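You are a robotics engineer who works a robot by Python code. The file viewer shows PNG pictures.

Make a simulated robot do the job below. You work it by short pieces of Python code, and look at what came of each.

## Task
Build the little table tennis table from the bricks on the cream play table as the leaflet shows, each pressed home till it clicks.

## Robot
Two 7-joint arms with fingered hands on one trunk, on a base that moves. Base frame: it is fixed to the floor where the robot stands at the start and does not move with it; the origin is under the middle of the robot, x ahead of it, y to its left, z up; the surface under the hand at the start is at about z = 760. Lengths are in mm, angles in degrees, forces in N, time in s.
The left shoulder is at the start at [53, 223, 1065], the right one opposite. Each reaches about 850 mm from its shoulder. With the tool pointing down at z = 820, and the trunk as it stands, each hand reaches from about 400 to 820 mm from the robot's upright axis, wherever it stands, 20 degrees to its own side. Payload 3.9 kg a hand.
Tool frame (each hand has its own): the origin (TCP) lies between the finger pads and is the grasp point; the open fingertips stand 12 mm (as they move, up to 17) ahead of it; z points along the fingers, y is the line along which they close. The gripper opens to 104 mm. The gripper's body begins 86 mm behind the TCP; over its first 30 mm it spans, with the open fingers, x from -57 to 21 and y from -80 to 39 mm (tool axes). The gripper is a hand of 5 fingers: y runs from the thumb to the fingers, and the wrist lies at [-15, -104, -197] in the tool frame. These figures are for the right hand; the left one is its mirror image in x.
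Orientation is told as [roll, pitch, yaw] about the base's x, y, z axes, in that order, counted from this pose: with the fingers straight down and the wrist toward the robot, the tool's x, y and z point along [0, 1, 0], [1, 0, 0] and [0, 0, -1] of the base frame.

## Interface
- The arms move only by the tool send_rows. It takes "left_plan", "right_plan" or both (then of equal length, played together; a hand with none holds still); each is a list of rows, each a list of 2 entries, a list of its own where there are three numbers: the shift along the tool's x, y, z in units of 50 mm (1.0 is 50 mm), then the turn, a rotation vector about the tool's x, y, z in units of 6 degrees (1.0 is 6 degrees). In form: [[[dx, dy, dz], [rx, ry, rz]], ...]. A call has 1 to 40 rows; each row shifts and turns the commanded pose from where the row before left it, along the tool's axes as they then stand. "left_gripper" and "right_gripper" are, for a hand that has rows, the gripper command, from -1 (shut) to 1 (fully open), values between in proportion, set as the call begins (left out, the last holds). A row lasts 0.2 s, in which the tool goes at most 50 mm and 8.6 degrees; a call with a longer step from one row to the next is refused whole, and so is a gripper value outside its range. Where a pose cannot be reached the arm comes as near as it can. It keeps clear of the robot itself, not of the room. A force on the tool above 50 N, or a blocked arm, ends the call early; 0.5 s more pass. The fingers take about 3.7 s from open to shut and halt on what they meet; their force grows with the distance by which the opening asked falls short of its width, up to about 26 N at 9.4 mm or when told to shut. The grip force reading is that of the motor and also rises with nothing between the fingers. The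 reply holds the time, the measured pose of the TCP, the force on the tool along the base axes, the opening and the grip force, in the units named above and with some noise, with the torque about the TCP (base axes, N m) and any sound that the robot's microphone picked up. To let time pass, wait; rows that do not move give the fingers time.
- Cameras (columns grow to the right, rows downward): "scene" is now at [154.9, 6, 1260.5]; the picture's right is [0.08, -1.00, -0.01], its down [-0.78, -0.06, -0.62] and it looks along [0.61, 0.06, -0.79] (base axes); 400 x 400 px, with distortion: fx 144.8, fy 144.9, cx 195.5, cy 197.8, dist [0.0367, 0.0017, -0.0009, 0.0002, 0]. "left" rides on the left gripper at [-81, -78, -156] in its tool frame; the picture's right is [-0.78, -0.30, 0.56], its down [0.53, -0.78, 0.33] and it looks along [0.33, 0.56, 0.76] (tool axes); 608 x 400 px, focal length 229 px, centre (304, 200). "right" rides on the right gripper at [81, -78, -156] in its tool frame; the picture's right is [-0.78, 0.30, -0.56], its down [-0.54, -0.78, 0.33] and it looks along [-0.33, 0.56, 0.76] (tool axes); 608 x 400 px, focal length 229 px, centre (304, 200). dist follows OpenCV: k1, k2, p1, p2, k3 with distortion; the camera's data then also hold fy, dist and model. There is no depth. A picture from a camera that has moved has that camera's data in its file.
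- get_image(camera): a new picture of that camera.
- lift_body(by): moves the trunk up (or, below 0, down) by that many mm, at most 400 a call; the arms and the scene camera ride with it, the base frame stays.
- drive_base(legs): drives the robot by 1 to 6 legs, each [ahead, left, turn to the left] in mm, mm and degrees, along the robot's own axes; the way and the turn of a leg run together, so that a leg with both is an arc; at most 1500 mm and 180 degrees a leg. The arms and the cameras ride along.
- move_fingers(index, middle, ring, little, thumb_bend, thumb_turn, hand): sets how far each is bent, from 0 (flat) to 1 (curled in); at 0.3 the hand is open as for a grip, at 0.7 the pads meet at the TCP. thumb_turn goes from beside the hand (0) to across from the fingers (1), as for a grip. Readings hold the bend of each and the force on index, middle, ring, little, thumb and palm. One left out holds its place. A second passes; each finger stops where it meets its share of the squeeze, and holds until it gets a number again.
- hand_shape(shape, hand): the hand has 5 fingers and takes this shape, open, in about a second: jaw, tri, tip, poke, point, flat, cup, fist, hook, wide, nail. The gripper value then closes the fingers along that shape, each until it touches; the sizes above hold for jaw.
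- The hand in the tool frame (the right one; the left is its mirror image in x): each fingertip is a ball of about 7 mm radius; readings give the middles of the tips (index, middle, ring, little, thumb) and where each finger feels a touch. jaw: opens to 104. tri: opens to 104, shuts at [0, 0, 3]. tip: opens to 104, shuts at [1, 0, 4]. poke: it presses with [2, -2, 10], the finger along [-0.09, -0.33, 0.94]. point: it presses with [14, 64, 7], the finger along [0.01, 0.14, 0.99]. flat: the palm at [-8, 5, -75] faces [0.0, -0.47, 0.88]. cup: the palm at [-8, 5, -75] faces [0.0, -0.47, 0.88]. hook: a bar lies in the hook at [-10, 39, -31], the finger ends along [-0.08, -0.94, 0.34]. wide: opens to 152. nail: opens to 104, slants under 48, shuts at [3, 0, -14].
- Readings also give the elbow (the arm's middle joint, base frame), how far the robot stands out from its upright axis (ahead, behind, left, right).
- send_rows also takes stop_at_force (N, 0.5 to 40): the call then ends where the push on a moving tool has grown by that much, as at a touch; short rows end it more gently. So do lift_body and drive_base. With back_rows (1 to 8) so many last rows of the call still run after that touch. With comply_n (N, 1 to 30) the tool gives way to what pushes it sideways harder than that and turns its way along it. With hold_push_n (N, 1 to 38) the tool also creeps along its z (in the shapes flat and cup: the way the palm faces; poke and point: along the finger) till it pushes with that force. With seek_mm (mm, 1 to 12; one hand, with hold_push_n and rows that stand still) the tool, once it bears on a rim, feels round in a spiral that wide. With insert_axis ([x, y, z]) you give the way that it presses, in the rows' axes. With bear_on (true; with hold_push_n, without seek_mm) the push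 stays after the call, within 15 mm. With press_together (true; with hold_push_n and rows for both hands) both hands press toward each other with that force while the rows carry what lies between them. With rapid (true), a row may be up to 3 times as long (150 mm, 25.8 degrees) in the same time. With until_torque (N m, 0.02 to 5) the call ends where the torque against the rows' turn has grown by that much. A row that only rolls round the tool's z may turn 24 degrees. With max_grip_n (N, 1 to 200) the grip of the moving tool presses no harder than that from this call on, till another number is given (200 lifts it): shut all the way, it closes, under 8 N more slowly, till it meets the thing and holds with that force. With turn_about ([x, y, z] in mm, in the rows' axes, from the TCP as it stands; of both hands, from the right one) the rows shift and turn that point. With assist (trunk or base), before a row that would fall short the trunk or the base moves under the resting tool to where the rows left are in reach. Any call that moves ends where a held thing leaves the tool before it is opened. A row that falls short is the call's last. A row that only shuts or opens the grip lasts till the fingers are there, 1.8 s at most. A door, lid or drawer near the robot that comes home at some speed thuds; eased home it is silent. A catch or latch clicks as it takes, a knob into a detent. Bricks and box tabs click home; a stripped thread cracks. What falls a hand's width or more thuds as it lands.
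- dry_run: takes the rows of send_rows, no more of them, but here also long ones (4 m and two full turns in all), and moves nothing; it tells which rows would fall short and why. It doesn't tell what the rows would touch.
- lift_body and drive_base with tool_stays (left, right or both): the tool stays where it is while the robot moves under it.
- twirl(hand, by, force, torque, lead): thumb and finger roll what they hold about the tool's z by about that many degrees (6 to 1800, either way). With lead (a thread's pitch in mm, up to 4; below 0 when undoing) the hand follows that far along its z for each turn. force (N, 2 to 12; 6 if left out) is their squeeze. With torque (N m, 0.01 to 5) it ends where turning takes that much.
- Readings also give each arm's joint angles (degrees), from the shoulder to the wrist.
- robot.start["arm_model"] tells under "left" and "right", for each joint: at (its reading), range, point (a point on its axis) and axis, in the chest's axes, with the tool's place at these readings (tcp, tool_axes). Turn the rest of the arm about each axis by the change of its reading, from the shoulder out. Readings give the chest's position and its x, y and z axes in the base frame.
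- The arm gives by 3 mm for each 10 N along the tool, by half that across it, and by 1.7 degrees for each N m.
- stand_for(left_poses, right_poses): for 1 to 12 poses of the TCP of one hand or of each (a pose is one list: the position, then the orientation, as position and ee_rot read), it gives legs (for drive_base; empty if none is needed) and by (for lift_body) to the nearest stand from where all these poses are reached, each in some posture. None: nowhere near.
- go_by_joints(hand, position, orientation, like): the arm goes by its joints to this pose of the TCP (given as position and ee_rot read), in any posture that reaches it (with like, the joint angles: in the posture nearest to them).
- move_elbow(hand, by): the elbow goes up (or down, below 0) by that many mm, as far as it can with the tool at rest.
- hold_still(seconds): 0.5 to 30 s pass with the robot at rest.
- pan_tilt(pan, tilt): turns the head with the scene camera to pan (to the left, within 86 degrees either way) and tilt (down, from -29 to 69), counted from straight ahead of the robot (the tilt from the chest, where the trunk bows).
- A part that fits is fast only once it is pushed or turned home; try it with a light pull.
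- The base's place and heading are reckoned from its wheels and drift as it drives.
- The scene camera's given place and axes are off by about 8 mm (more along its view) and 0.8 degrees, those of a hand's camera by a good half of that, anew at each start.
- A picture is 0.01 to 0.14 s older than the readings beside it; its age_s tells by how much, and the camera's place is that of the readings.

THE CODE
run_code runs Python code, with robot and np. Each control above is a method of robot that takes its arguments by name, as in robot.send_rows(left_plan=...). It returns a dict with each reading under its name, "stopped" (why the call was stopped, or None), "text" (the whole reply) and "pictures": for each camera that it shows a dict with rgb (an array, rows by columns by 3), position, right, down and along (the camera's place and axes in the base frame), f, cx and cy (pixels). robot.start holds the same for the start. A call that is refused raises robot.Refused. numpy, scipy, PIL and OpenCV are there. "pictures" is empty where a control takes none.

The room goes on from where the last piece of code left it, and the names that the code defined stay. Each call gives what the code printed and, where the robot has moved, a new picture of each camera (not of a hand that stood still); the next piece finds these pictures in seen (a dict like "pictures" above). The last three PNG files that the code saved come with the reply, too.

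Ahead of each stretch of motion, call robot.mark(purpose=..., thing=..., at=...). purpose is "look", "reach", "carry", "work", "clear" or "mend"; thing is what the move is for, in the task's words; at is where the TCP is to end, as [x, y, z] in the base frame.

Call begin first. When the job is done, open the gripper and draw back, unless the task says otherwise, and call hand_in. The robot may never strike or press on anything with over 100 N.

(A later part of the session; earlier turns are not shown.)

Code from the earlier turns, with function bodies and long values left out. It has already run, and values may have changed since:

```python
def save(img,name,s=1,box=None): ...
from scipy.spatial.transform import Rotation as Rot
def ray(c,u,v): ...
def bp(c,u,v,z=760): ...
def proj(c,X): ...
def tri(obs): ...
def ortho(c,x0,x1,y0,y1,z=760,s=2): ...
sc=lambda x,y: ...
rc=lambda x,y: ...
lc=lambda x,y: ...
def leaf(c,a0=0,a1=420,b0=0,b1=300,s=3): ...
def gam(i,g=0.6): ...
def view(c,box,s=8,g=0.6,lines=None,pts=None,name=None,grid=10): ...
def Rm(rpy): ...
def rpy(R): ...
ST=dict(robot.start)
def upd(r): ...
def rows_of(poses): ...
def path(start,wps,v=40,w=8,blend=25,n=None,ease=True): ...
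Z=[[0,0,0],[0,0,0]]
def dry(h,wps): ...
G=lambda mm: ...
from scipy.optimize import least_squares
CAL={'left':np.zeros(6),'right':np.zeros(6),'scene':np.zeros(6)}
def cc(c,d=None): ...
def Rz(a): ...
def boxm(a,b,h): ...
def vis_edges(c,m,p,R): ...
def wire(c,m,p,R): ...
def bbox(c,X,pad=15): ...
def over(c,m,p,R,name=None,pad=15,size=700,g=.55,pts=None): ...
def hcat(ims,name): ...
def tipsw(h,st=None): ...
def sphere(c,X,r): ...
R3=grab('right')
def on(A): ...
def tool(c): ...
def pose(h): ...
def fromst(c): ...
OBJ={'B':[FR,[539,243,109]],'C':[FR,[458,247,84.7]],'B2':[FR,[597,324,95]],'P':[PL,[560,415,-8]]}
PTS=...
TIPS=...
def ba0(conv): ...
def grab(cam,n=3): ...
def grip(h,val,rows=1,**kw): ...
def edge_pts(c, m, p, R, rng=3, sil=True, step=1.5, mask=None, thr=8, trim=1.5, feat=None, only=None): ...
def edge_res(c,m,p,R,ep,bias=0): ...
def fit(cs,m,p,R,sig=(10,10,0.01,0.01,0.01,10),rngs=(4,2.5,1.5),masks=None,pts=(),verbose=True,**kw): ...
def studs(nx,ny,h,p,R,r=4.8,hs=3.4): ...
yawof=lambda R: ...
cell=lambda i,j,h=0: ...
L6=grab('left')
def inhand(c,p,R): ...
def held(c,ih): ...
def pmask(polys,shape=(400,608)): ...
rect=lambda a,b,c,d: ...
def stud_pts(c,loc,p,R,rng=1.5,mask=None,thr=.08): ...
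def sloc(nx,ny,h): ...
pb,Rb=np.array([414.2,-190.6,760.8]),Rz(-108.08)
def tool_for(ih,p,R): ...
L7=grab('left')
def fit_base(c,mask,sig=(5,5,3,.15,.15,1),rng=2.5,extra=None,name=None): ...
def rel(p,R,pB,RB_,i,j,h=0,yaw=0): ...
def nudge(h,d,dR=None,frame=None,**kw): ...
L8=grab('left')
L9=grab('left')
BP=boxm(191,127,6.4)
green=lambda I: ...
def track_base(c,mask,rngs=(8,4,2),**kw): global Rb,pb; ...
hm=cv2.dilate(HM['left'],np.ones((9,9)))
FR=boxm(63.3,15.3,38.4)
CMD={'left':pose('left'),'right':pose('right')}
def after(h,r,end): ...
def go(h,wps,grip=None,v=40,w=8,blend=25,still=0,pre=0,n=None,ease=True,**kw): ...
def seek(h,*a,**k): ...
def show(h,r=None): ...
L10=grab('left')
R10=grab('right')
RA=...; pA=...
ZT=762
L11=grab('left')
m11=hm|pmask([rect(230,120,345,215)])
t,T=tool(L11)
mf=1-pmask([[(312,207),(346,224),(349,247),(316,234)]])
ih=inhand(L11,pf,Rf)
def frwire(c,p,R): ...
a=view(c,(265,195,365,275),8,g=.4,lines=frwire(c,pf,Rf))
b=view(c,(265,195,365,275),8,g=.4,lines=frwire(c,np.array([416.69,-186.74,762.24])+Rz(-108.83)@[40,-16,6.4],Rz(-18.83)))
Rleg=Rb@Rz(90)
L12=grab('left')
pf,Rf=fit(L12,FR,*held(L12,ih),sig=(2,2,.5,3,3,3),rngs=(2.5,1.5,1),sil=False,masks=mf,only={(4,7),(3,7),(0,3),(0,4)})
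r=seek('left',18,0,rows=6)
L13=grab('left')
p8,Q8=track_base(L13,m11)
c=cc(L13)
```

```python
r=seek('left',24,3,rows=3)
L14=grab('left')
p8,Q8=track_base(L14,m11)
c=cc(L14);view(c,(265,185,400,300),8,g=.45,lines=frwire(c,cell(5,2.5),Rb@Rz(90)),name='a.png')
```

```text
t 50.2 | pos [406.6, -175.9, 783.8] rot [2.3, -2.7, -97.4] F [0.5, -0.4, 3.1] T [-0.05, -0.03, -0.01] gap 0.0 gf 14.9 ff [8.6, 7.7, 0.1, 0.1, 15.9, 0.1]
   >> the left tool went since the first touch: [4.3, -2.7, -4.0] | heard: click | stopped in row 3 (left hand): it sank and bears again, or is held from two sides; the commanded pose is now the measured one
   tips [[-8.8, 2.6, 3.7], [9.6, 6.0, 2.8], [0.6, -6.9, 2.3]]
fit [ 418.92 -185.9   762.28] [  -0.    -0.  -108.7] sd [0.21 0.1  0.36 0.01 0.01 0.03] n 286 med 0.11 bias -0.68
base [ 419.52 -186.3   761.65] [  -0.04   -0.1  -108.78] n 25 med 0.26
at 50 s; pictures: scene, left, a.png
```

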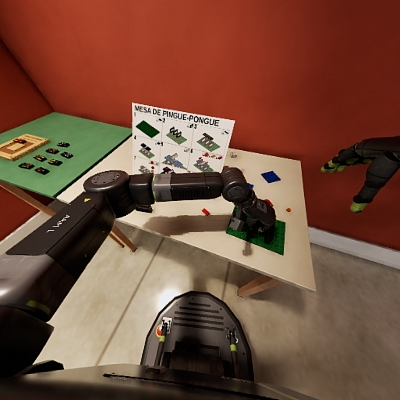

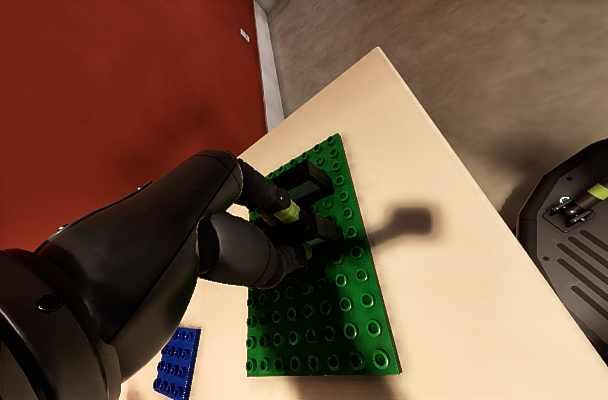

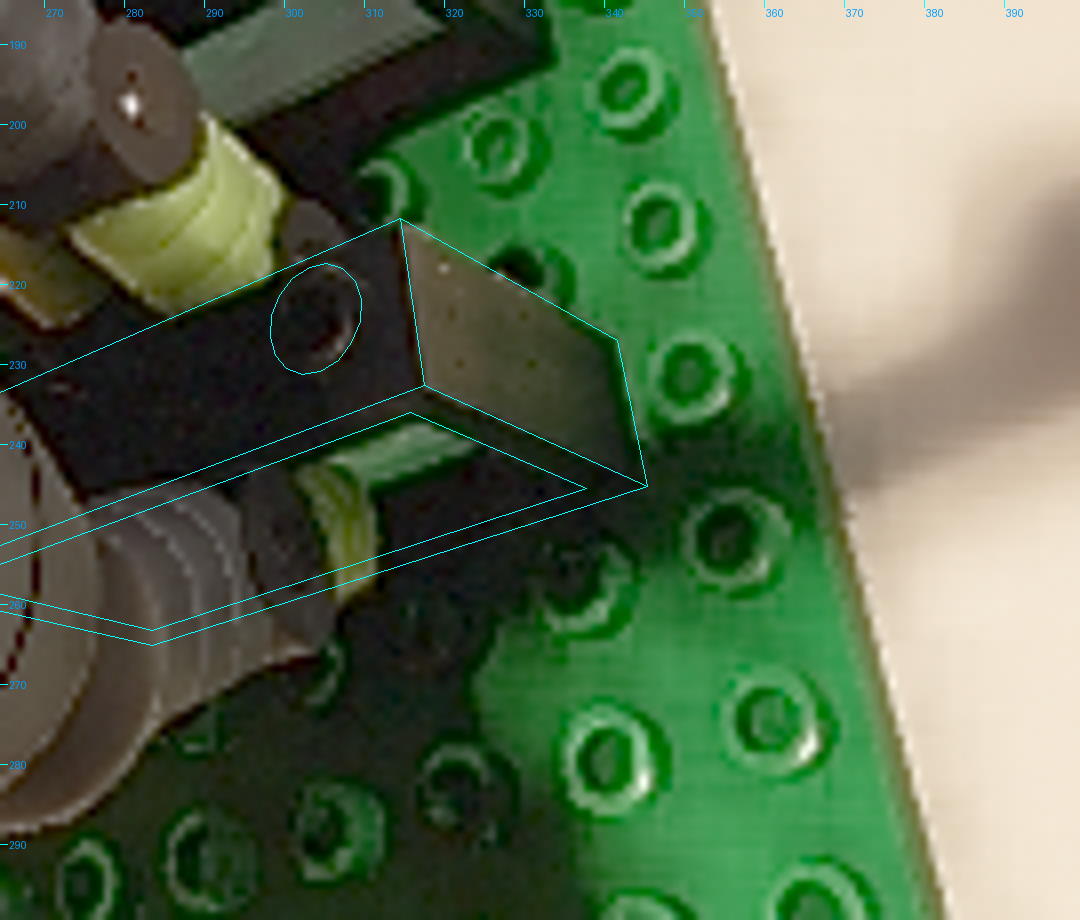

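```python
robot.mark(purpose='clear',thing='black frame brick (second leg)',at=[407,-173,840])
r=nudge('left',[-3,0,1.5],grip=G(28),n=3,still=2,ease=False)
print(r['left_fingertips'])
if r['left_finger_gap']>23:
    robot.mark(purpose='reach',thing='black frame brick (third leg)',at=[463,246,783])
    r=go('left',[([408,-172,840],-99),([455,215,850],-12),([463,246,824],-5)],v=45,blend=15,still=1)
    L15=grab('left');R15=grab('right');S15=grab('scene')
    pC,RC=fit(L15,FR,[463,246,762],Rz(85),sig=(10,10,1,.01,.01,5),rngs=(6,3,1.5),masks=pmask([rect(0,0,310,232),rect(0,256,324,300)]))
    over(L15,FR,pC,RC,name='a.png',size=900)
p_,R_=fit(L10,BP,[417.3,-186.3,761.8],Rz(-108.75),sig=(.5,.5,3,.01,.01,.2),rngs=(3,1.5),masks=pmask([rect(0,148,272,300),rect(200,40,272,100)]))
c=cc(L10);view(c,(225,60,320,175),9,g=.5,lines=wire(c,BP,p_,R_)+wire(c,FR,p_+R_@[40,-16,6.4],R_@Rz(90))+studs(12,8,6.4,p_,R_)[:16],name='b.png')
```

```text
t 51.6 | pos [407.2, -174.0, 784.0] rot [2.3, -2.6, -97.3] F [-0.1, 0.2, 0.3] T [-0.02, 0.02, -0.01] gap 29.2 gf 0.0 ff [0.0, 0.0, 0.1, 0.0, 0.4, 0.1]
   err [-0.37 -0.94 -1.3 ] [ 0.1  -0.01  0.1 ]
[[-9.5, 21.3, 4.2], [8.7, 20.2, 3.3], [25.0, -6.2, -57.8], [36.8, -7.8, -63.9], [0.2, -22.3, 3.2]]
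t 55.1 | pos [462.6, 247.1, 822.5] rot [-0.2, -0.2, -5.2] F [0.2, 0.0, -0.1] T [-0.01, -0.01, 0.03] gap 27.3 gf 0.1 ff [0.1, 0.0, 0.1, 0.1, 0.1, 0.1]
   err [-0.4  1.1 -1.5] [-0.22 -0.18 -0.2 ]
fit [462.02 245.01 761.65] [-0.    0.   85.47] sd [0.42 0.3  0.93 0.01 0.01 0.23] n 95 med 0.11 bias -0.20
fit [ 419.4  -186.1   765.01] [  -0.     -0.   -108.66] sd [0.15 0.49 0.37 0.01 0.01 0.11] n 118 med 0.17 bias -0.17
at 55 s; pictures: scene, left, a.png, b.png
```

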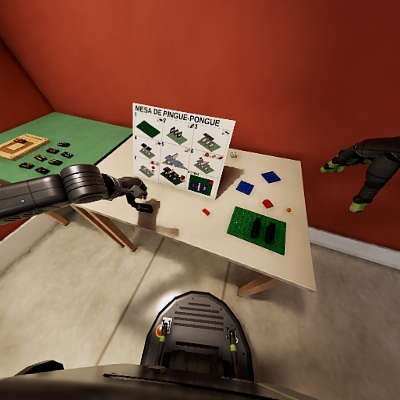

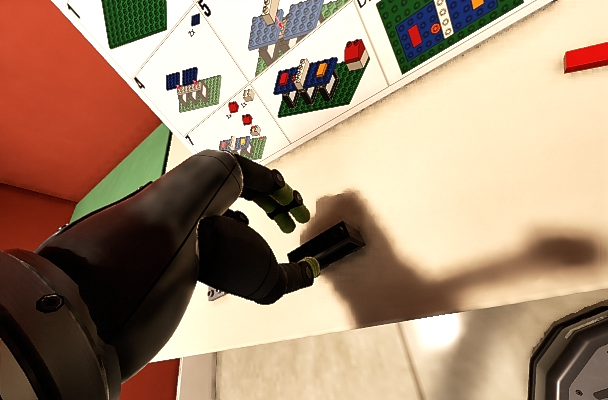

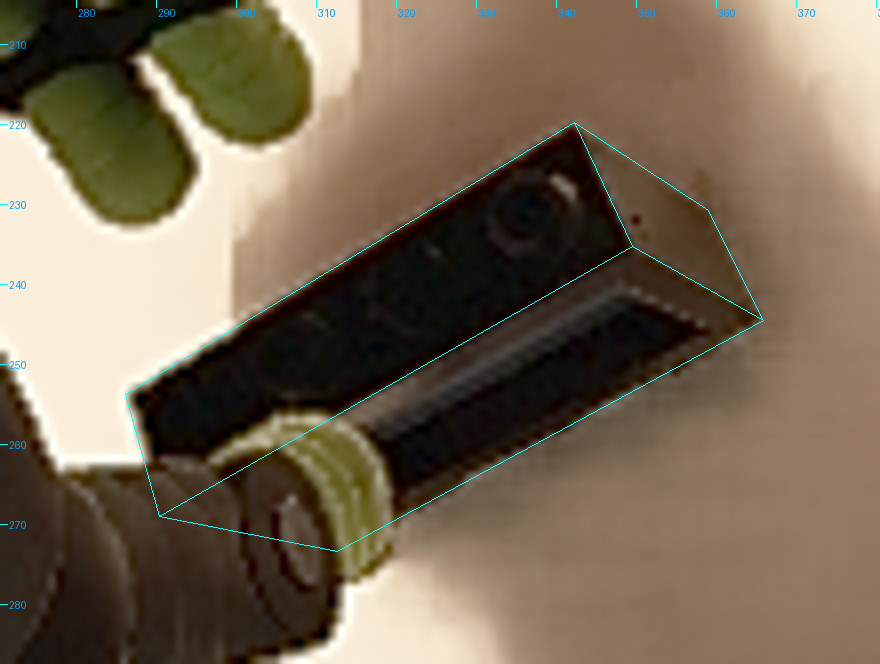

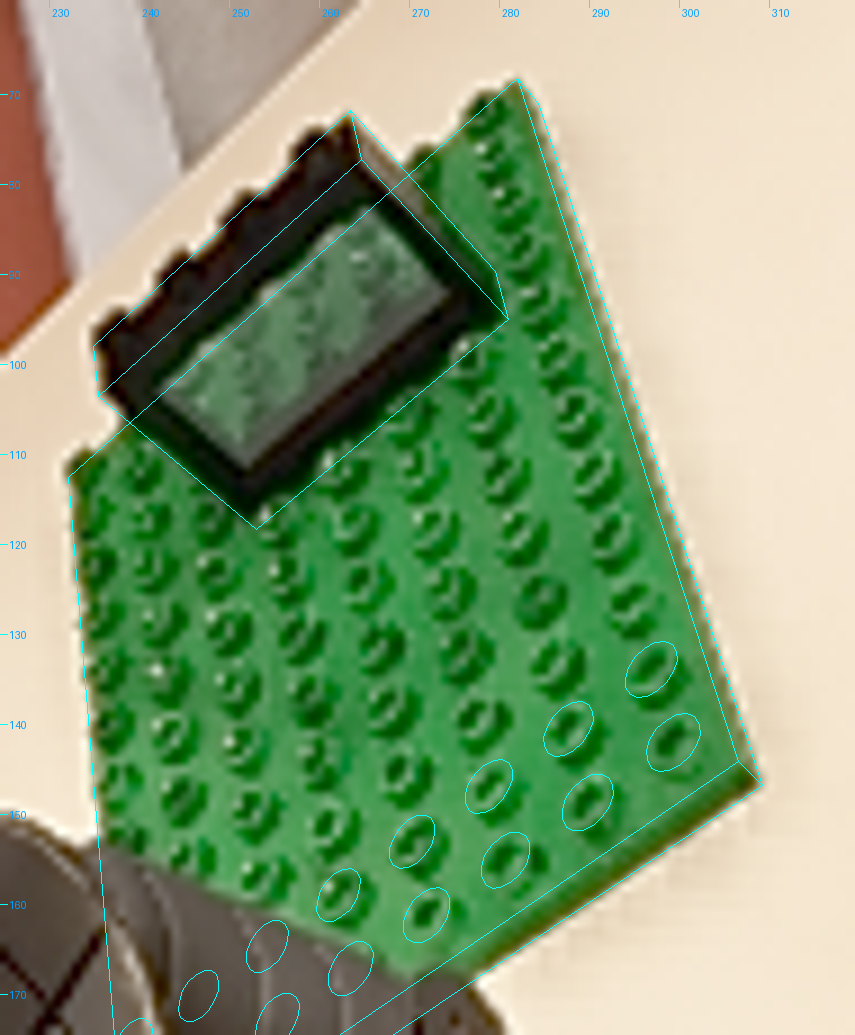

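```python
INST={};OBS=[];TIPO=[]
def add(c,key,m,p,R,mask=None,sp=None,edges=True,**kw):
    INST.setdefault(key,[p[0],p[1],yawof(R)])
    if edges: OBS.append((c,key,'e',m,edge_pts(c,m,p,R,rng=1.5,mask=mask,**kw)))
    if sp: OBS.append((c,key,'p',np.array([a[0] for a in sp]),np.array([a[1] for a in sp])))
def addb(c,key,p0,yaw,mask,st=True):
    global pb,Rb
    sv=pb,Rb
    p,R=fit(c,BP,p0,Rz(yaw),sig=(5,5,3,.2,.2,2),rngs=(4,2,1.5),masks=mask,verbose=False)
    if st:
        pb,Rb=p,R;fit_base(c,mask,rng=1.5)
    add(c,key,BP,p,R,mask,c['sp'] if st else None);pb,Rb=sv
for k,o,i,uv in PTS:
    INST.setdefault(o,OBJ[o][1]);m=FR if o!='P' else boxm(111.3,31.3,6.4);OBS.append((globals()[k],o,'p',m[0][[i]],np.array([uv])))
for k,i,uv in TIPS: TIPO.append((globals()[k],i,uv))
for c in (L6,L7,L8): addb(c,'b1',[414.1,-190.6,761.3],-108.2,hm)
addb(R3,'b1',[418.4,-186.2,751],-108.2,None,False)
addb(L10,'b2',[419.4,-186.1,765],-108.7,pmask([rect(0,148,272,300),rect(200,40,281,111)]),False)
addb(L11,'b2',[417.3,-186,762],-108.7,m11);addb(L12,'b2',[417.7,-186,762],-108.6,m11)
addb(R10,'b2',[421.6,-181.8,751],-108.7,None,False)
add(L15,'C',FR,pC,RC,pmask([rect(0,0,310,232),rect(0,256,324,300)]))
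add(L10,'A',FR,pA,RA,pmask([rect(0,0,308,228),rect(0,260,324,300)]))
def BA(apply=True):
    global ZT
    keys=list(INST);caps=[]
    for o in OBS:
        if not any(o[0] is c for c in caps): caps.append(o[0])
    ci=lambda c:[i for i,k in enumerate(caps) if k is c][0]
    n0=15+3*len(keys);idx=[(ci(o[0]),keys.index(o[1])) for o in OBS];sg=np.array([.15,.15,.15,.07,.07,.07]);tl=[tool(c)[0] for c in caps]
    def f(x,det=False):
        cal={'left':x[:6],'right':x[6:12]};C=[]
        for i,c in enumerate(caps):
            d=x[n0+6*i:][:6]*sg;o=cc(c,cal[c['h']]);Q=Rot.from_rotvec(np.radians(d[3:])).as_matrix()
            o['position']=tl[i]+Q@(o['position']-tl[i])+d[:3]
            for k in('right','down','along'):o[k]=Q@o[k]
            C.append(o)
        res=[]
        for (c,key,kind,m,dat),(i,j) in zip(OBS,idx):
            q=x[15+3*j:][:3];p=np.array([q[0],q[1],x[12]]);R=Rz(q[2])
            if kind=='e': e=edge_res(C[i],m,p,R,dat,x[13 if c['h']=='left' else 14]);wt=min(1,np.sqrt(25/len(e)))
            else: e=(proj(C[i],m@R.T+p)-dat).ravel();wt=min(1,np.sqrt(25/len(e)))
            if det and len(e)>2: print(i,key,kind,len(e),'rms %.2f'%np.sqrt(np.mean(e**2)),end='; ')
            res.append(np.sign(e)*.6*np.sqrt(np.log1p((e/.6)**2))/.3*wt)
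        for c,i,uv in TIPO: res.append((proj(cc(c,cal[c['h']]),tipsw(c['h'],c['st'])[i])-uv)/1.5)
        return np.r_[np.concatenate(res),x[:12]/np.tile([3,3,4,.45,.45,.45],2),x[13:15]/.3,x[n0:]]
    x0=np.r_[CAL['left'],CAL['right'],ZT,0,0,np.concatenate([INST[k] for k in keys]),np.zeros(6*len(caps))]
    s=least_squares(f,x0);x=s.x;sd=np.sqrt(np.diag(np.linalg.inv(s.jac.T@s.jac)));f(x,True)
    print('\nL',x[:6],sd[:6],'\nR',x[6:12],sd[6:12],'\nzt',x[12:15],sd[12],'pose noise rms',np.sqrt(np.mean(x[n0:]**2)))
    print({k:x[15+3*j:][:3] for j,k in enumerate(keys)})
    if apply:
        CAL['left'],CAL['right'],ZT=x[:6],x[6:12],x[12]
        for j,k in enumerate(keys): INST[k]=list(x[15+3*j:][:3])
BA()
```

```text
base [ 414.04 -190.3   761.52] [  -0.13   -0.2  -108.22] n 45 med 0.17
base [ 414.09 -190.64  761.51] [  -0.02   -0.25 -108.31] n 31 med 0.22
base [ 413.96 -190.47  761.77] [  -0.13   -0.22 -108.27] n 32 med 0.23
base [ 417.38 -186.16  761.82] [  -0.07   -0.34 -108.81] n 30 med 0.15
base [ 417.83 -185.9   761.88] [  -0.06   -0.19 -108.64] n 21 med 0.18
4 b1 e 243 rms 0.22; 4 b1 p 90 rms 0.20; 5 b1 e 232 rms 0.23; 5 b1 p 62 rms 0.26; 6 b1 e 236 rms 0.23; 6 b1 p 64 rms 0.25; 7 b1 e 300 rms 0.19; 8 b2 e 102 rms 0.28; 9 b2 e 261 rms 0.24; 9 b2 p 60 rms 0.19; 10 b2 e 277 rms 0.21; 10 b2 p 42 rms 0.19; 11 b2 e 300 rms 0.19; 12 C e 95 rms 0.27; 8 A e 94 rms 0.12; 
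L [ 4.74  2.    4.88 -0.    0.02 -0.19] [0.45 0.45 0.89 0.06 0.06 0.06] 
R [ 3.64  1.02 -6.74 -0.4   0.48 -0.02] [1.57 1.97 2.13 0.23 0.27 0.18] 
zt [761.12  -0.19  -0.28] 0.8366521311868733 pose noise rms 0.8527481911627356
{'B': array([539.5 , 243.99, 109.29]), 'C': array([462.56, 245.75,  84.77]), 'B2': array([595.58, 322.77,  95.66]), 'P': array([554.68, 408.5 ,  -9.36]), 'b1': array([ 414.75, -191.11, -108.65]), 'b2': array([ 418.2 , -186.64, -109.08]), 'A': array([448.26,  58.44, -17.95])}
at 55 s; pictures: none, as the robot has not moved
```

```python
p8,Q8=track_base(L14,m11)
r=go('left',[([462.6,245.7,781],-5.2)],v=22)
r=grip('left',-1,max_grip_n=15)
L16=grab('left');zg=r['left_position'][2]-ZT
robot.mark(purpose='carry',thing='black frame brick (third leg)',at=cell(2,2.5,19).tolist())
t=cell(2,2.5,20+18)
r=go('left',[([460,238,820],-8),(t+[5,35,14],-95),(t,-102)],v=45,blend=25,still=1)
L17=grab('left');print(r['left_fingertips'],zg)
m17=hm|pmask([rect(230,100,340,215)])
p8,Q8=track_base(L17,m17)
hcat([view(L17,(285,195,365,275),11,g=.4),view(L16,(285,195,365,275),8,g=.4)],'a.png')
```

```text
fit [ 419.75 -186.72  761.4 ] [  -0.     -0.   -109.16] sd [0.21 0.1  0.36 0.01 0.01 0.03] n 285 med 0.10 bias -0.34
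base [ 419.98 -186.94  761.43] [   0.01   -0.04 -109.21] n 23 med 0.20
t 56.1 | pos [461.6, 245.8, 781.2] rot [-0.1, -0.1, -5.3] F [0.3, -0.5, -0.1] T [0.02, 0.01, -0.02] gap 27.3 gf 0.0 ff [0.0, 0.0, 0.0, 0.1, 0.1, 0.0]
   err [-1.   0.1  0.2] [-0.11 -0.09 -0.1 ]
t 58.1 | pos [461.0, 245.8, 781.8] rot [-0.1, -0.2, -5.2] F [0.0, -0.3, 0.1] T [0.01, 0.0, -0.05] gap 1.7 gf 15.0 ff [7.3, 6.3, 0.1, 0.0, 13.4, 0.0]
   tips [[-8.1, 5.3, 3.4], [10.1, 4.7, 3.3], [0.2, -7.3, 1.9]]
t 61.6 | pos [423.4, -128.2, 804.9] rot [-0.2, 0.3, -102.0] F [0.1, -0.1, -0.8] T [0.0, 0.02, -0.01] gap 1.4 gf 15.4 ff [6.9, 6.5, 0.0, 0.1, 12.8, 0.0]
   err [ 0.1   0.6  -0.93] [0.34 0.13 0.  ]
[[-8.1, 5.3, 3.4], [10.1, 4.7, 3.3], [24.1, -4.7, -63.8], [37.6, -6.1, -69.7], [0.8, -6.9, 2.1]] 20.682883512327976
fit [ 420.77 -190.1   761.12] [   0.     -0.   -109.05] sd [0.19 0.31 0.5  0.01 0.01 0.06] n 166 med 0.14 bias -0.34
base [ 421.13 -190.02  761.24] [   0.      0.01 -109.02] n 7 med 0.07
at 62 s; pictures: scene, left, a.png
```

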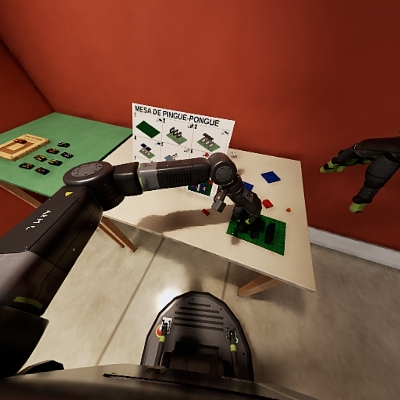

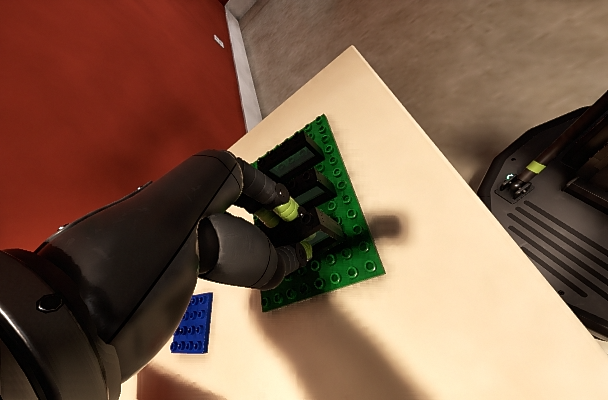

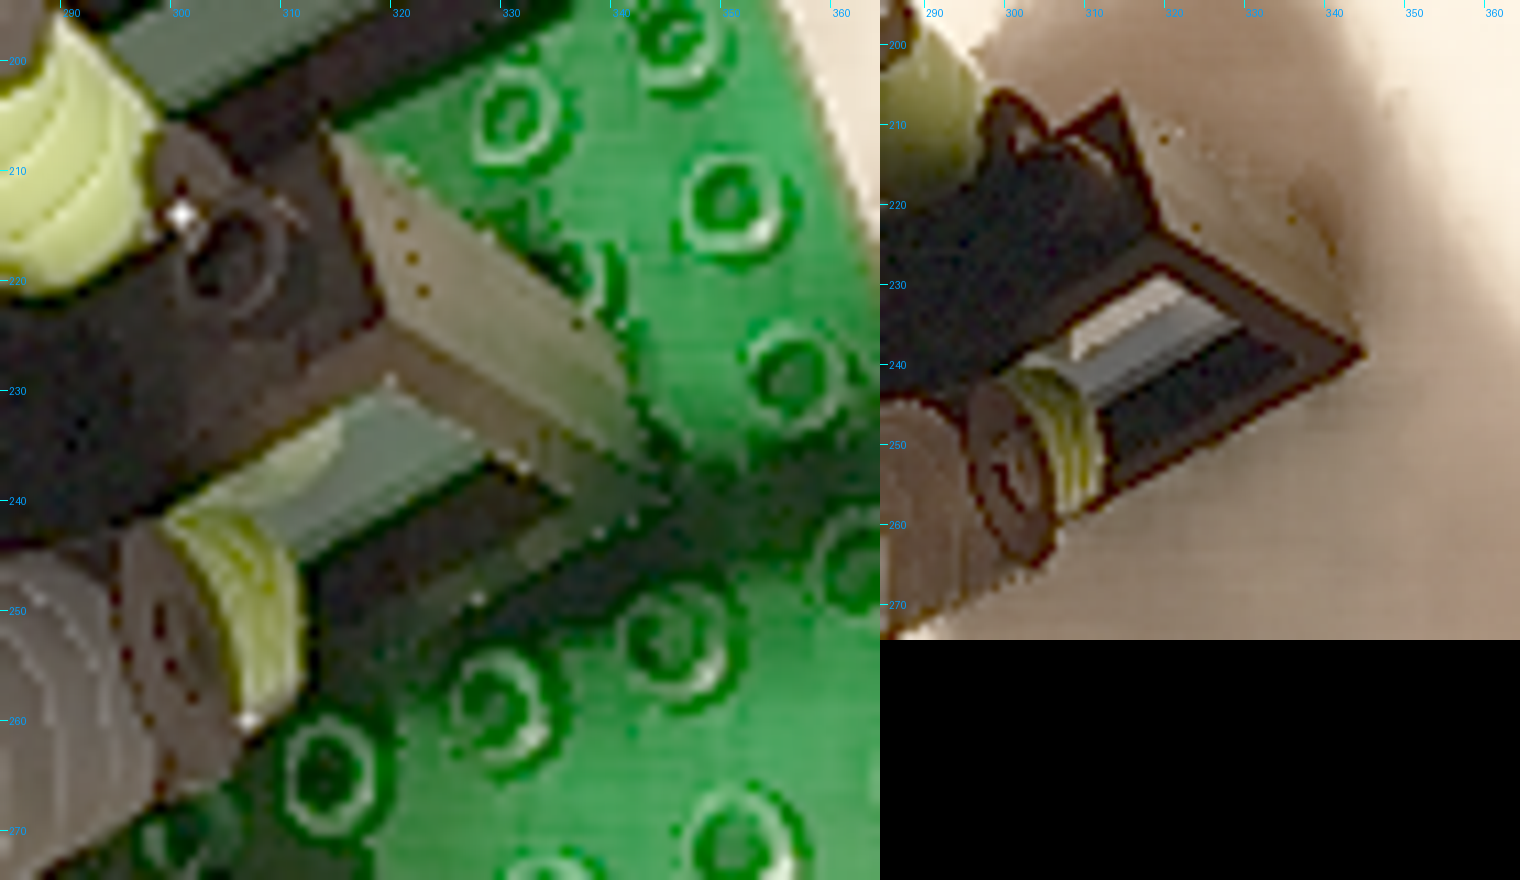

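```python
t,T=tool(L17)
mf=1-pmask([[(310,202),(345,219),(349,243),(316,227)]])
pf,Rf=fit(L17,FR,t+T@[0,-1,19.5],Rz(-11),sig=(5,5,.7,5,5,10),rngs=(1.5,1),sil=False,masks=mf,only={(4,7),(0,3),(0,4)},pts=[(0,4,(314.3,205.8)),(0,7,(319.7,223.3)),(0,3,(345.6,238.6)),(0,0,(340.3,222.8))])
ih=inhand(L17,pf,Rf);print(ih[0],Rot.from_matrix(ih[1]).as_euler('xyz',degrees=True))
p2,R2=fit(L16,FR,*held(L16,ih),sig=(5,5,.7,5,5,10),rngs=(1.5,1),sil=False,masks=1-pmask([[(306,204),(345,219),(349,243),(314,262),(314,227)]]),only={(4,7),(3,7),(2,3),(4,5)})
ih2=inhand(L16,p2,R2);print(ih2[0],Rot.from_matrix(ih2[1]).as_euler('xyz',degrees=True))
def built(c,items):
    w=[]
    for m,i,j,h,y in items: w+=wire(c,m,cell(i,j,h),Rb@Rz(y))
    return w
DONE=[(BP,5.5,3.5,-6.4,0),(FR,8,2.5,0,90),(FR,5,2.5,0,90)]
c=cc(L17);view(c,(250,105,400,320),6,g=.45,lines=frwire(c,pf,Rf)+built(c,DONE)+studs(12,8,6.4,pb,Rb)[:16],name='a.png')
```

```text
fit [ 424.74 -126.61  785.28] [  5.07   0.82 -14.08] sd [0.28 0.64 0.67 0.5  0.32 0.93] n 37 med 0.24 bias -0.34
[ 1.05 -1.73 19.62] [-175.23   -0.61    2.08]
fit [458.41 247.07 762.15] [ 4.94  0.45 84.24] sd [0.43 0.51 0.68 0.58 0.85 0.68] n 59 med 0.05 bias -0.02
[ 1.07 -2.76 19.64] [-174.86   -0.35    0.56]
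at 62 s; pictures: a.png
```

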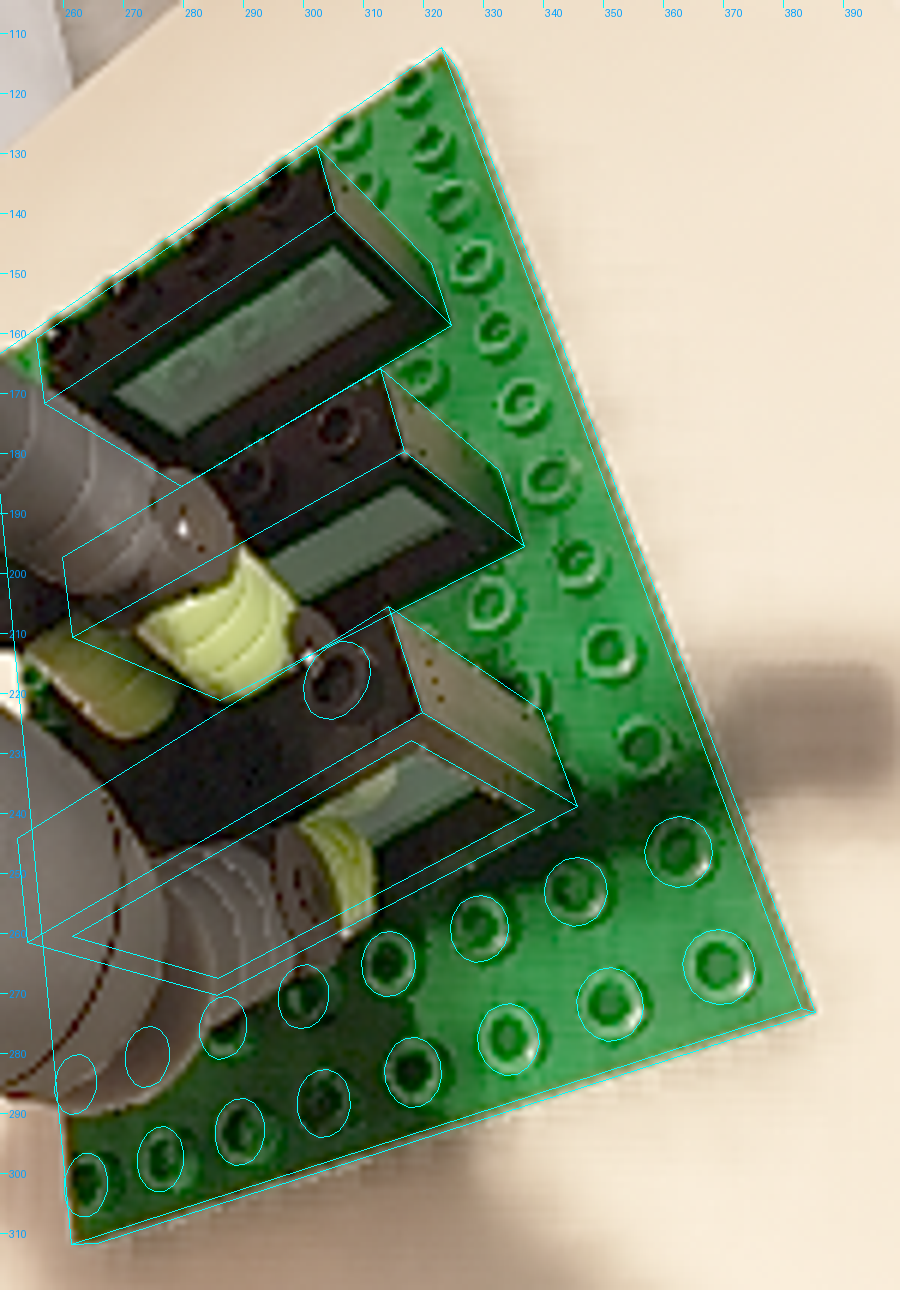

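```python
ih=(np.array([1.05,-2.5,19.6]),Rot.from_euler('xyz',[-175,-.45,1.0],degrees=True).as_matrix())
Rleg=Rb@Rz(90)
r=go('left',[tool_for(ih,cell(2,2.5,7),Rleg),tool_for(ih,cell(2,2.5,-3),Rleg)],v=4,w=4,blend=1,stop_at_force=3)
rel(*held(pose('left'),ih),pb,Rb,2,2.5,yaw=90)
robot.mark(purpose='work',thing='black frame brick (third leg)',at=cell(2,2.5,17).tolist())
r=seek('left',24,3,rows=3)
L18=grab('left')
p8,Q8=track_base(L18,m17)
rel(*held(pose('left'),ih),pb,Rb,2,2.5,yaw=90)
DONE.append((FR,2,2.5,0,90))
c=cc(L18);view(c,(250,105,400,320),6,g=.45,lines=built(c,DONE),name='a.png')
```

```text
t 63.4 | pos [421.8, -132.4, 790.4] rot [0.4, -5.1, -108.0] F [0.5, -0.3, 1.3] T [-0.01, 0.01, 0.0] gap 1.2 gf 15.6 ff [6.8, 6.6, 0.0, 0.1, 13.6, 0.0]
   >> stopped in row 7 (left hand): the force on the tool changed by as much as was asked; the commanded pose now lies on the row's line, as far along as the tool got
rel (u,v,h) [ 0.54 -0.97  3.02] ang [ 0.04 -0.09  0.02]
t 68.3 | pos [423.4, -133.2, 785.6] rot [1.7, -4.7, -108.1] F [-1.0, 0.4, 3.0] T [0.07, -0.01, -0.01] gap 0.8 gf 14.8 ff [8.3, 6.9, 0.0, 0.1, 14.5, 0.0]
   >> the left tool went since the first touch: [1.1, -0.4, -4.6] | heard: click | stopped in row 3 (left hand): it sank and bears again, or is held from two sides; the commanded pose is now the measured one
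   tips [[-8.4, 4.6, 3.7], [10.1, 4.7, 3.3], [0.8, -6.9, 2.1]]
fit [ 420.82 -191.86  761.23] [   0.      0.   -109.45] sd [0.16 0.31 0.43 0.01 0.01 0.06] n 162 med 0.08 bias 0.01
Traceback (most recent call last):
  File "code35", line 9, in <module>
    p8,Q8=track_base(L18,m17)
          ~~~~~~~~~~^^^^^^^^^
  File "code23", line 7, in track_base
    p,R=fit_base(c,mask,rng=1.5,**kw);pb,Rb=p,Rz(yawof(R));return p,R
        ~~~~~~~~^^^^^^^^^^^^^^^^^^^^^
  File "code20", line 15, in fit_base
    p1,R1=fit(c,BP,pb,Rb,sig=sig,rngs=(),pts=[(0,X,uv) for X,uv,s in sp],verbose=False)
          ~~~^^^^^^^^^^^^^^^^^^^^^^^^^^^^^^^^^^^^^^^^^^^^^^^^^^^^^^^^^^^^^^^^^^^^^^^^^^
  File "code16", line 42, in fit
    q,Q=pr(x);sd=np.sqrt(np.diag(np.linalg.inv(s.jac.T@s.jac)))*sig
                                               ^
UnboundLocalError: cannot access local variable 's' where it is not associated with a value
at 68 s; pictures: scene, left
```

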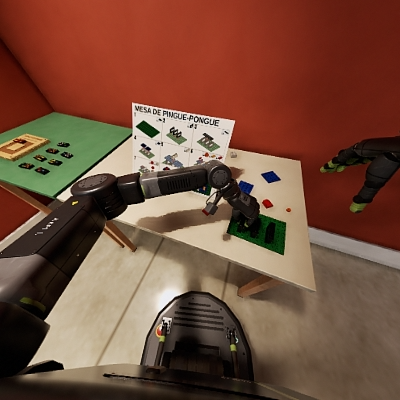

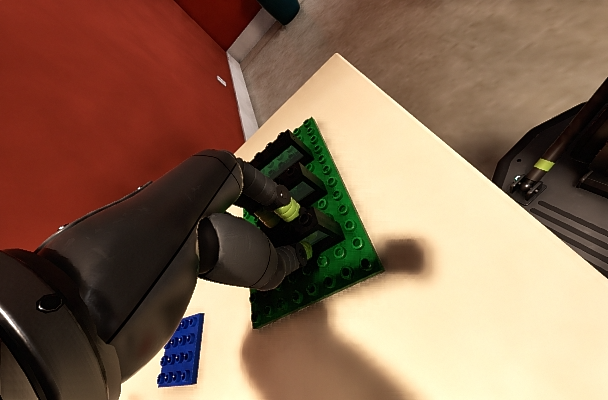

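```python
def track_base(c,mask,rngs=(8,4,2),**kw):
    global pb,Rb
    pb,Rb=fit(c,BP,[pb[0],pb[1],ZT],Rz(yawof(Rb)),sig=(10,10,.3,.01,.01,5),rngs=rngs,masks=mask,**kw);Rb=Rz(yawof(Rb));return pb,Rb
track_base(L18,m17)
DONE.append((FR,2,2.5,0,90))
c=cc(L18);view(c,(240,105,400,335),5,g=.45,lines=built(c,DONE),name='a.png')
robot.mark(purpose='clear',thing='black frame brick (third leg)',at=[425,-127,835])
r=nudge('left',[-3.5,0,1],grip=G(28),n=3,still=2,ease=False)
PL=boxm(111.3,31.3,6.4);pP,RP=np.array([554.7,408.5,ZT]),Rz(-9.36)
g_=pP+RP@[23,0,0];print(g_)
if r['left_finger_gap']>23:
    r=go('left',[([425.5,-127,825],-106)],v=25,ease=False)
    L19=grab('left')
    robot.mark(purpose='reach',thing='long grey plate',at=(g_+[0,0,11]).tolist())
    r=go('left',[([470,20,850],-103),(g_+[-10,-40,70],-99.4),(g_+[0,0,40],-99.4)],v=48,blend=40,still=1,grip=G(48))
    L20=grab('left');R20=grab('right');S20=grab('scene')
    pP,RP=fit(L20,PL,pP,RP,sig=(10,10,.3,.01,.01,5),rngs=(5,3,1.5),masks=pmask([rect(0,0,310,222),rect(0,260,326,300),rect(0,0,280,300)]))
    over(L20,PL,pP,RP,name='b.png',size=900)
```

```text
fit [ 420.84 -191.9   761.17] [   0.      0.   -109.45] sd [0.13 0.23 0.28 0.01 0.01 0.06] n 162 med 0.08 bias 0.03
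t 69.9 | pos [425.7, -129.6, 784.7] rot [1.6, -4.8, -108.0] F [0.5, -0.4, 1.1] T [0.0, 0.0, -0.01] gap 28.3 gf 0.0 ff [0.0, 0.5, 0.0, 0.0, 0.4, 0.0]
   err [ 1.13  0.3  -1.9 ] [-0.06  0.13  0.09]
[577.39 404.76 761.12]
t 70.8 | pos [428.0, -126.5, 822.2] rot [-0.4, 0.0, -105.6] F [0.5, 0.2, 0.4] T [0.03, 0.03, 0.03] gap 28.5 gf 0.1 ff [0.0, 0.0, 0.1, 0.1, 0.0, 0.1]
   err [ 2.5  0.5 -2.8] [0.11 0.38 0.4 ]
t 74.0 | pos [577.8, 404.9, 799.4] rot [-0.1, -0.1, -99.4] F [0.4, 0.5, -0.7] T [-0.01, -0.04, -0.01] gap 47.9 gf 0.1 ff [0.1, 0.0, 0.1, 0.0, 0.0, 0.1]
   err [ 0.41  0.14 -1.72] [-0.08  0.11 -0.  ]
fit [556.15 408.97 761.16] [ 0.   -0.   -9.77] sd [0.09 0.13 0.28 0.01 0.01 0.09] n 167 med 0.07 bias -0.00
at 74 s; pictures: scene, left, a.png, b.png
```

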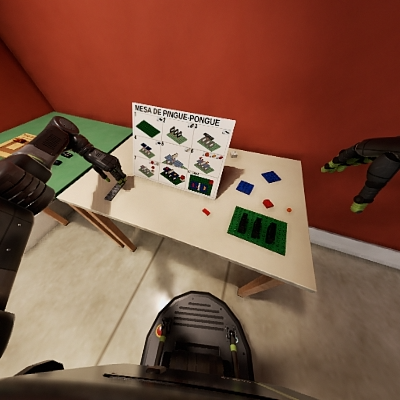

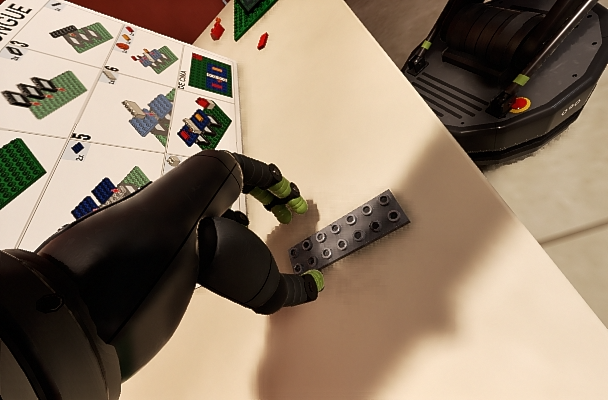

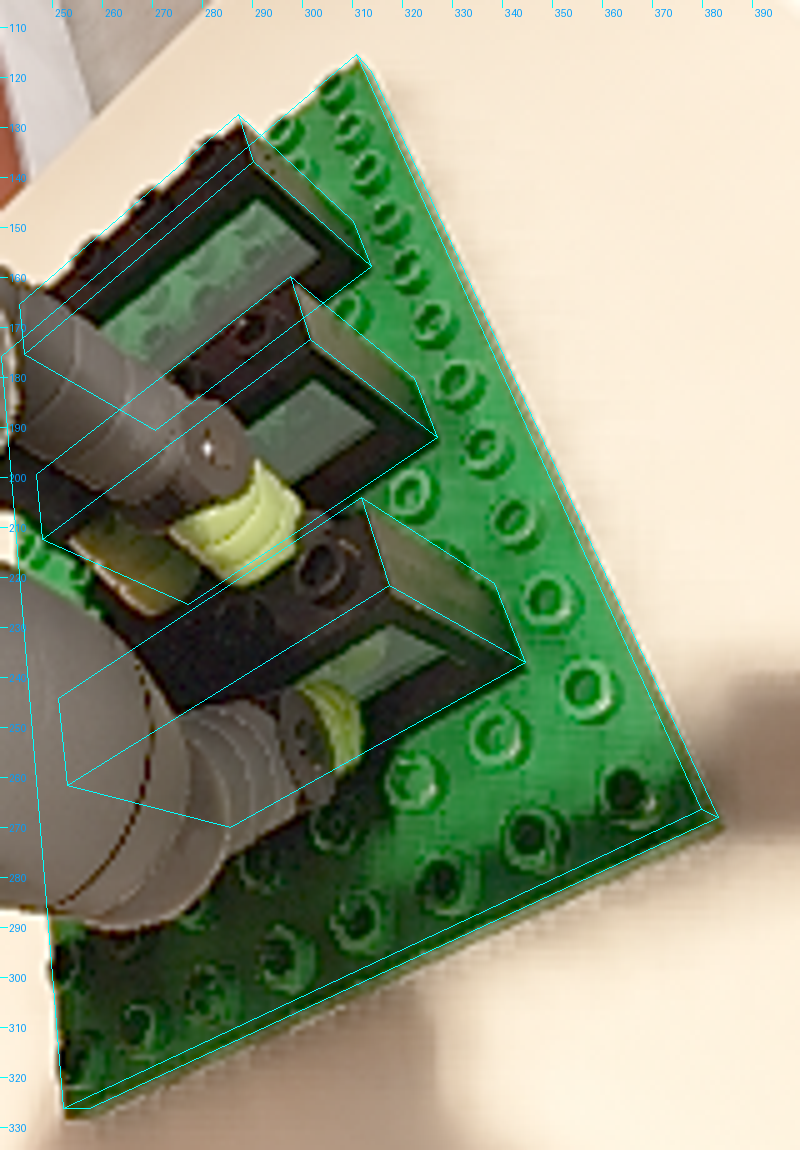

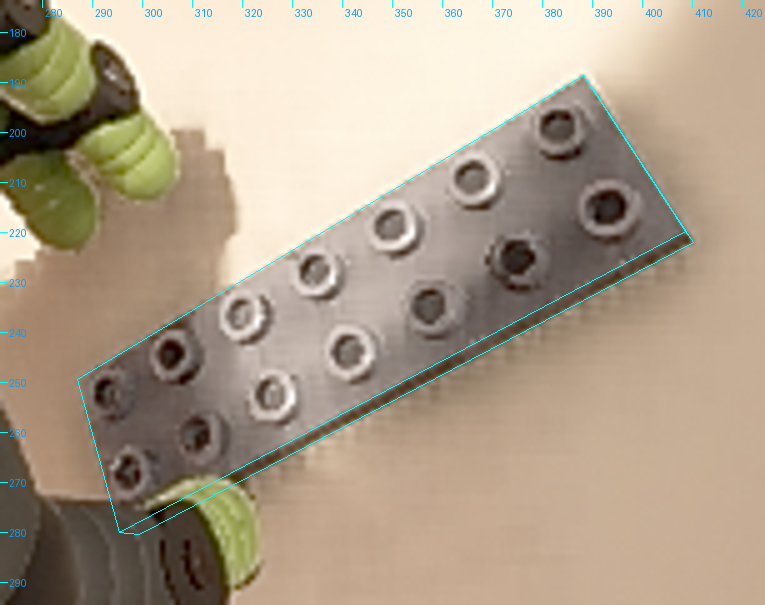

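```python
g_=pP+RP@[23.5,0,0];Tg=Rm(-99.77)@Rot.from_euler('x',-1.0,degrees=True).as_matrix();print((Tg@[0,-23,3])[2],(Tg@[0,23,3.8])[2])
r=go('left',[(g_+[0,0,16],Tg),(g_+[0,0,8],Tg)],v=5,blend=1,stop_at_force=2,grip=G(44))
r=grip('left',-1,max_grip_n=18)
L21=grab('left')
m21=pmask([rect(0,0,312,232),rect(0,252,322,300),rect(0,0,280,300)])
pf,Rf=fit(L21,PL,pP,RP,sig=(10,10,.5,2,2,5),rngs=(5,3,1.5),masks=m21)
over(L21,PL,pf,Rf,name='b.png',size=1100)
```

```text
-3.400948433526694 -3.3980158935367655
t 75.8 | pos [576.4, 406.1, 779.6] rot [0.0, -0.7, -99.4] F [0.1, 0.3, -0.7] T [0.0, -0.01, -0.03] gap 44.2 gf 0.0 ff [0.1, 0.0, 0.1, 0.0, 0.0, 0.0]
   >> left hand out of reach, approached as far as the arm can: row 6 (row 6: the arm is stretched; short by 7.0 mm and 0.0 degrees)
   err [-2.91  1.12 10.44] [ 0.3  -0.05  0.37]
t 78.4 | pos [577.7, 405.1, 780.5] rot [-0.1, -0.7, -99.5] F [-0.1, -0.3, 3.5] T [-0.02, -0.01, -0.06] gap 4.0 gf 17.4 ff [8.0, 8.2, 0.1, 0.0, 20.3, 0.0]
   tips [[-7.9, 8.0, 3.9], [8.3, 9.7, 3.0], [-0.7, -12.0, 3.1]]
fit [557.07 410.75 761.11] [ 0.56 -0.36 -2.4 ] sd [0.15 0.27 0.49 1.7  0.65 0.34] n 154 med 0.09 bias -0.12
at 78 s; pictures: scene, left, b.png
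```

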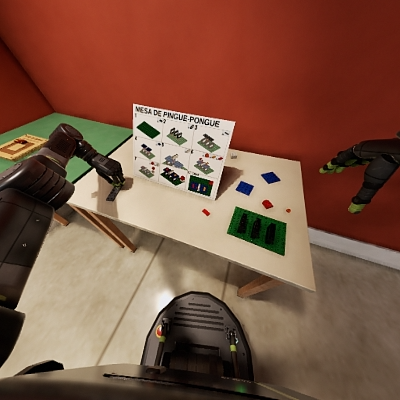

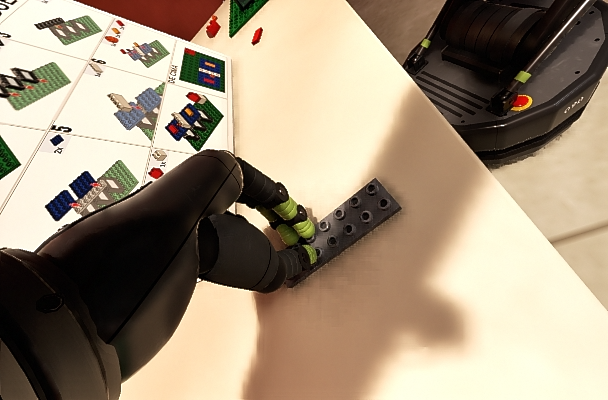

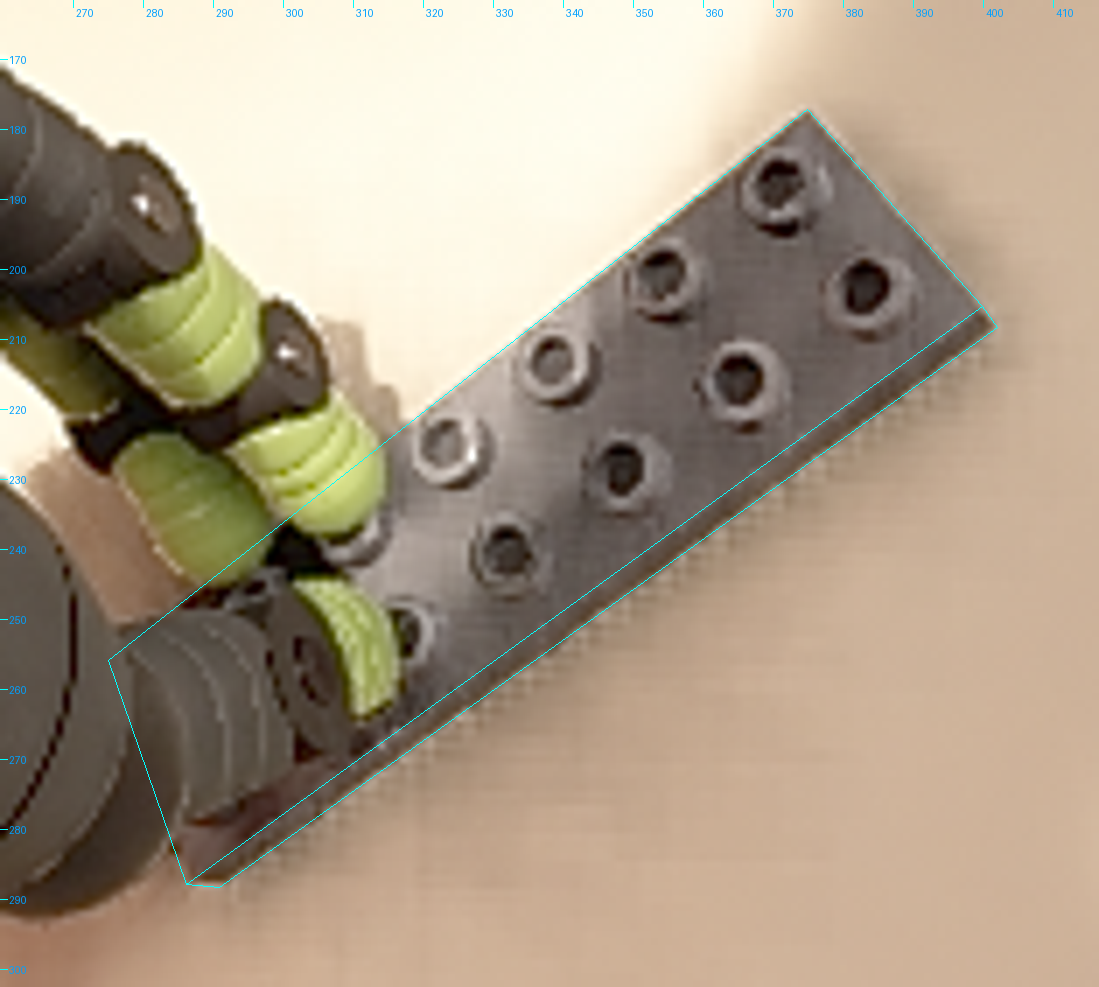

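```python
r=robot.dry_run(left_plan=[Z]);print(r['text'],r.keys());print(tipsw('left'))
pP,RP=np.array([557.07,410.75,ZT]),Rz(-2.4)
g_=pP+RP@[-23.5,0,0];Tg=Rm(-92.4)@Rot.from_euler('x',-1.0,degrees=True).as_matrix()
def dry(h,wps):
    rows=rows_of([CMD[h]]+[(np.array(p,float),Rm(r)) for p,r in wps])
    r=robot.dry_run(**{h+'_plan':rows});print(r['text'].split('\n')[0]);return r
dry('left',[(g_+[0,0,28],Tg),(g_+[0,0,0],Tg),(g_+[0,0,80],Tg),(cell(6.5,2.5,70),-19.4),(cell(6.5,2.5,38),-19.4)])
```

```text
every row is in reach
left fingertips at the last pose, as now bent (base frame): [[567.0, 398.0, 777.0], [583.0, 394.0, 778.0], [603.0, 409.0, 841.0], [613.0, 407.0, 847.0], [577.0, 417.0, 777.0]] dict_keys(['stopped', 'text', 'every row is in reach', 'left fingertips at the last pose, as now bent (base frame)', 'pictures'])
[[568.57 398.47 776.71]
 [584.27 394.13 777.6 ]
 [604.38 408.19 841.77]
 [614.53 406.35 846.85]
 [578.98 417.01 777.25]]
every row is in reach
at 78 s; pictures: scene
```

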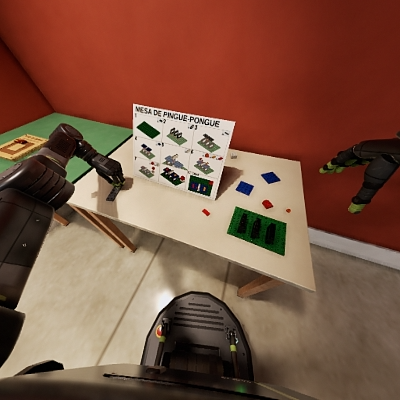

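```python
def sync(h):
    # commanded position from a still dry run
    r=robot.dry_run(**{h+'_plan':[Z]});ft=np.array(r[h+' fingertips at the last pose, as now bent (base frame)'])
    p,R=pose(h);Rc=CMD[h][1]
    if np.degrees(Rot.from_matrix(R@Rc.T).magnitude())>1.0: Rc=R
    q=(ft-np.array(ST[h+'_fingertips'])@Rc.T).mean(0)
    if np.abs(q-CMD[h][0]).max()>.6: CMD[h]=(q,Rc)
    else: CMD[h]=(CMD[h][0],Rc)
class Short(Exception): pass
def go(h,wps,grip=None,v=40,w=8,blend=25,still=0,pre=0,n=None,ease=True,check=True,**kw):
    sync(h);ps=path(CMD[h],wps,v,w,blend,n,ease);rows=[Z]*pre+rows_of(ps)+[Z]*still
    a={h+'_plan':rows}
    if check:
        d=robot.dry_run(**a)
        if 'every row is in reach' not in d['text']: raise Short(d['text'])
    if grip is not None: a[h+'_gripper']=grip
    r=upd(robot.send_rows(**a,**kw));show(h,r)
    CMD[h]=ps[-1];sync(h);print('   err',pose(h)[0]-CMD[h][0])
    if 'out of reach' in r['text'] or (r['stopped'] and 'stop_at_force' not in kw): raise Short('unexpected stop')
    return r
robot.mark(purpose='mend',thing='long grey plate',at=(g_+[0,0,11]).tolist())
r=go('left',[([575,405.5,788],pose('left')[1]),(g_+[0,0,27],Tg)],v=14,blend=4,grip=G(46),pre=3,still=1)
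L22=grab('left')
pP,RP=fit(L22,PL,pP,RP,sig=(10,10,.3,.01,.01,5),rngs=(6,3,1.5),masks=pmask([rect(0,0,310,226),rect(0,262,326,300),rect(0,0,280,300)]))
over(L22,PL,pP,RP,name='b.png',size=900)
```

```text
t 81.3 | pos [534.4, 412.3, 787.9] rot [-0.1, -1.0, -92.4] F [0.4, -0.6, 0.3] T [0.03, -0.02, -0.01] gap 45.9 gf 0.0 ff [0.0, 0.1, 0.0, 0.0, 0.0, 0.1]
   err [0.41 1.44 0.12]
fit [556.09 407.72 761.1 ] [ 0.    0.   -1.41] sd [0.15 0.21 0.3  0.01 0.01 0.23] n 90 med 0.08 bias -0.15
at 81 s; pictures: scene, left, b.png
```

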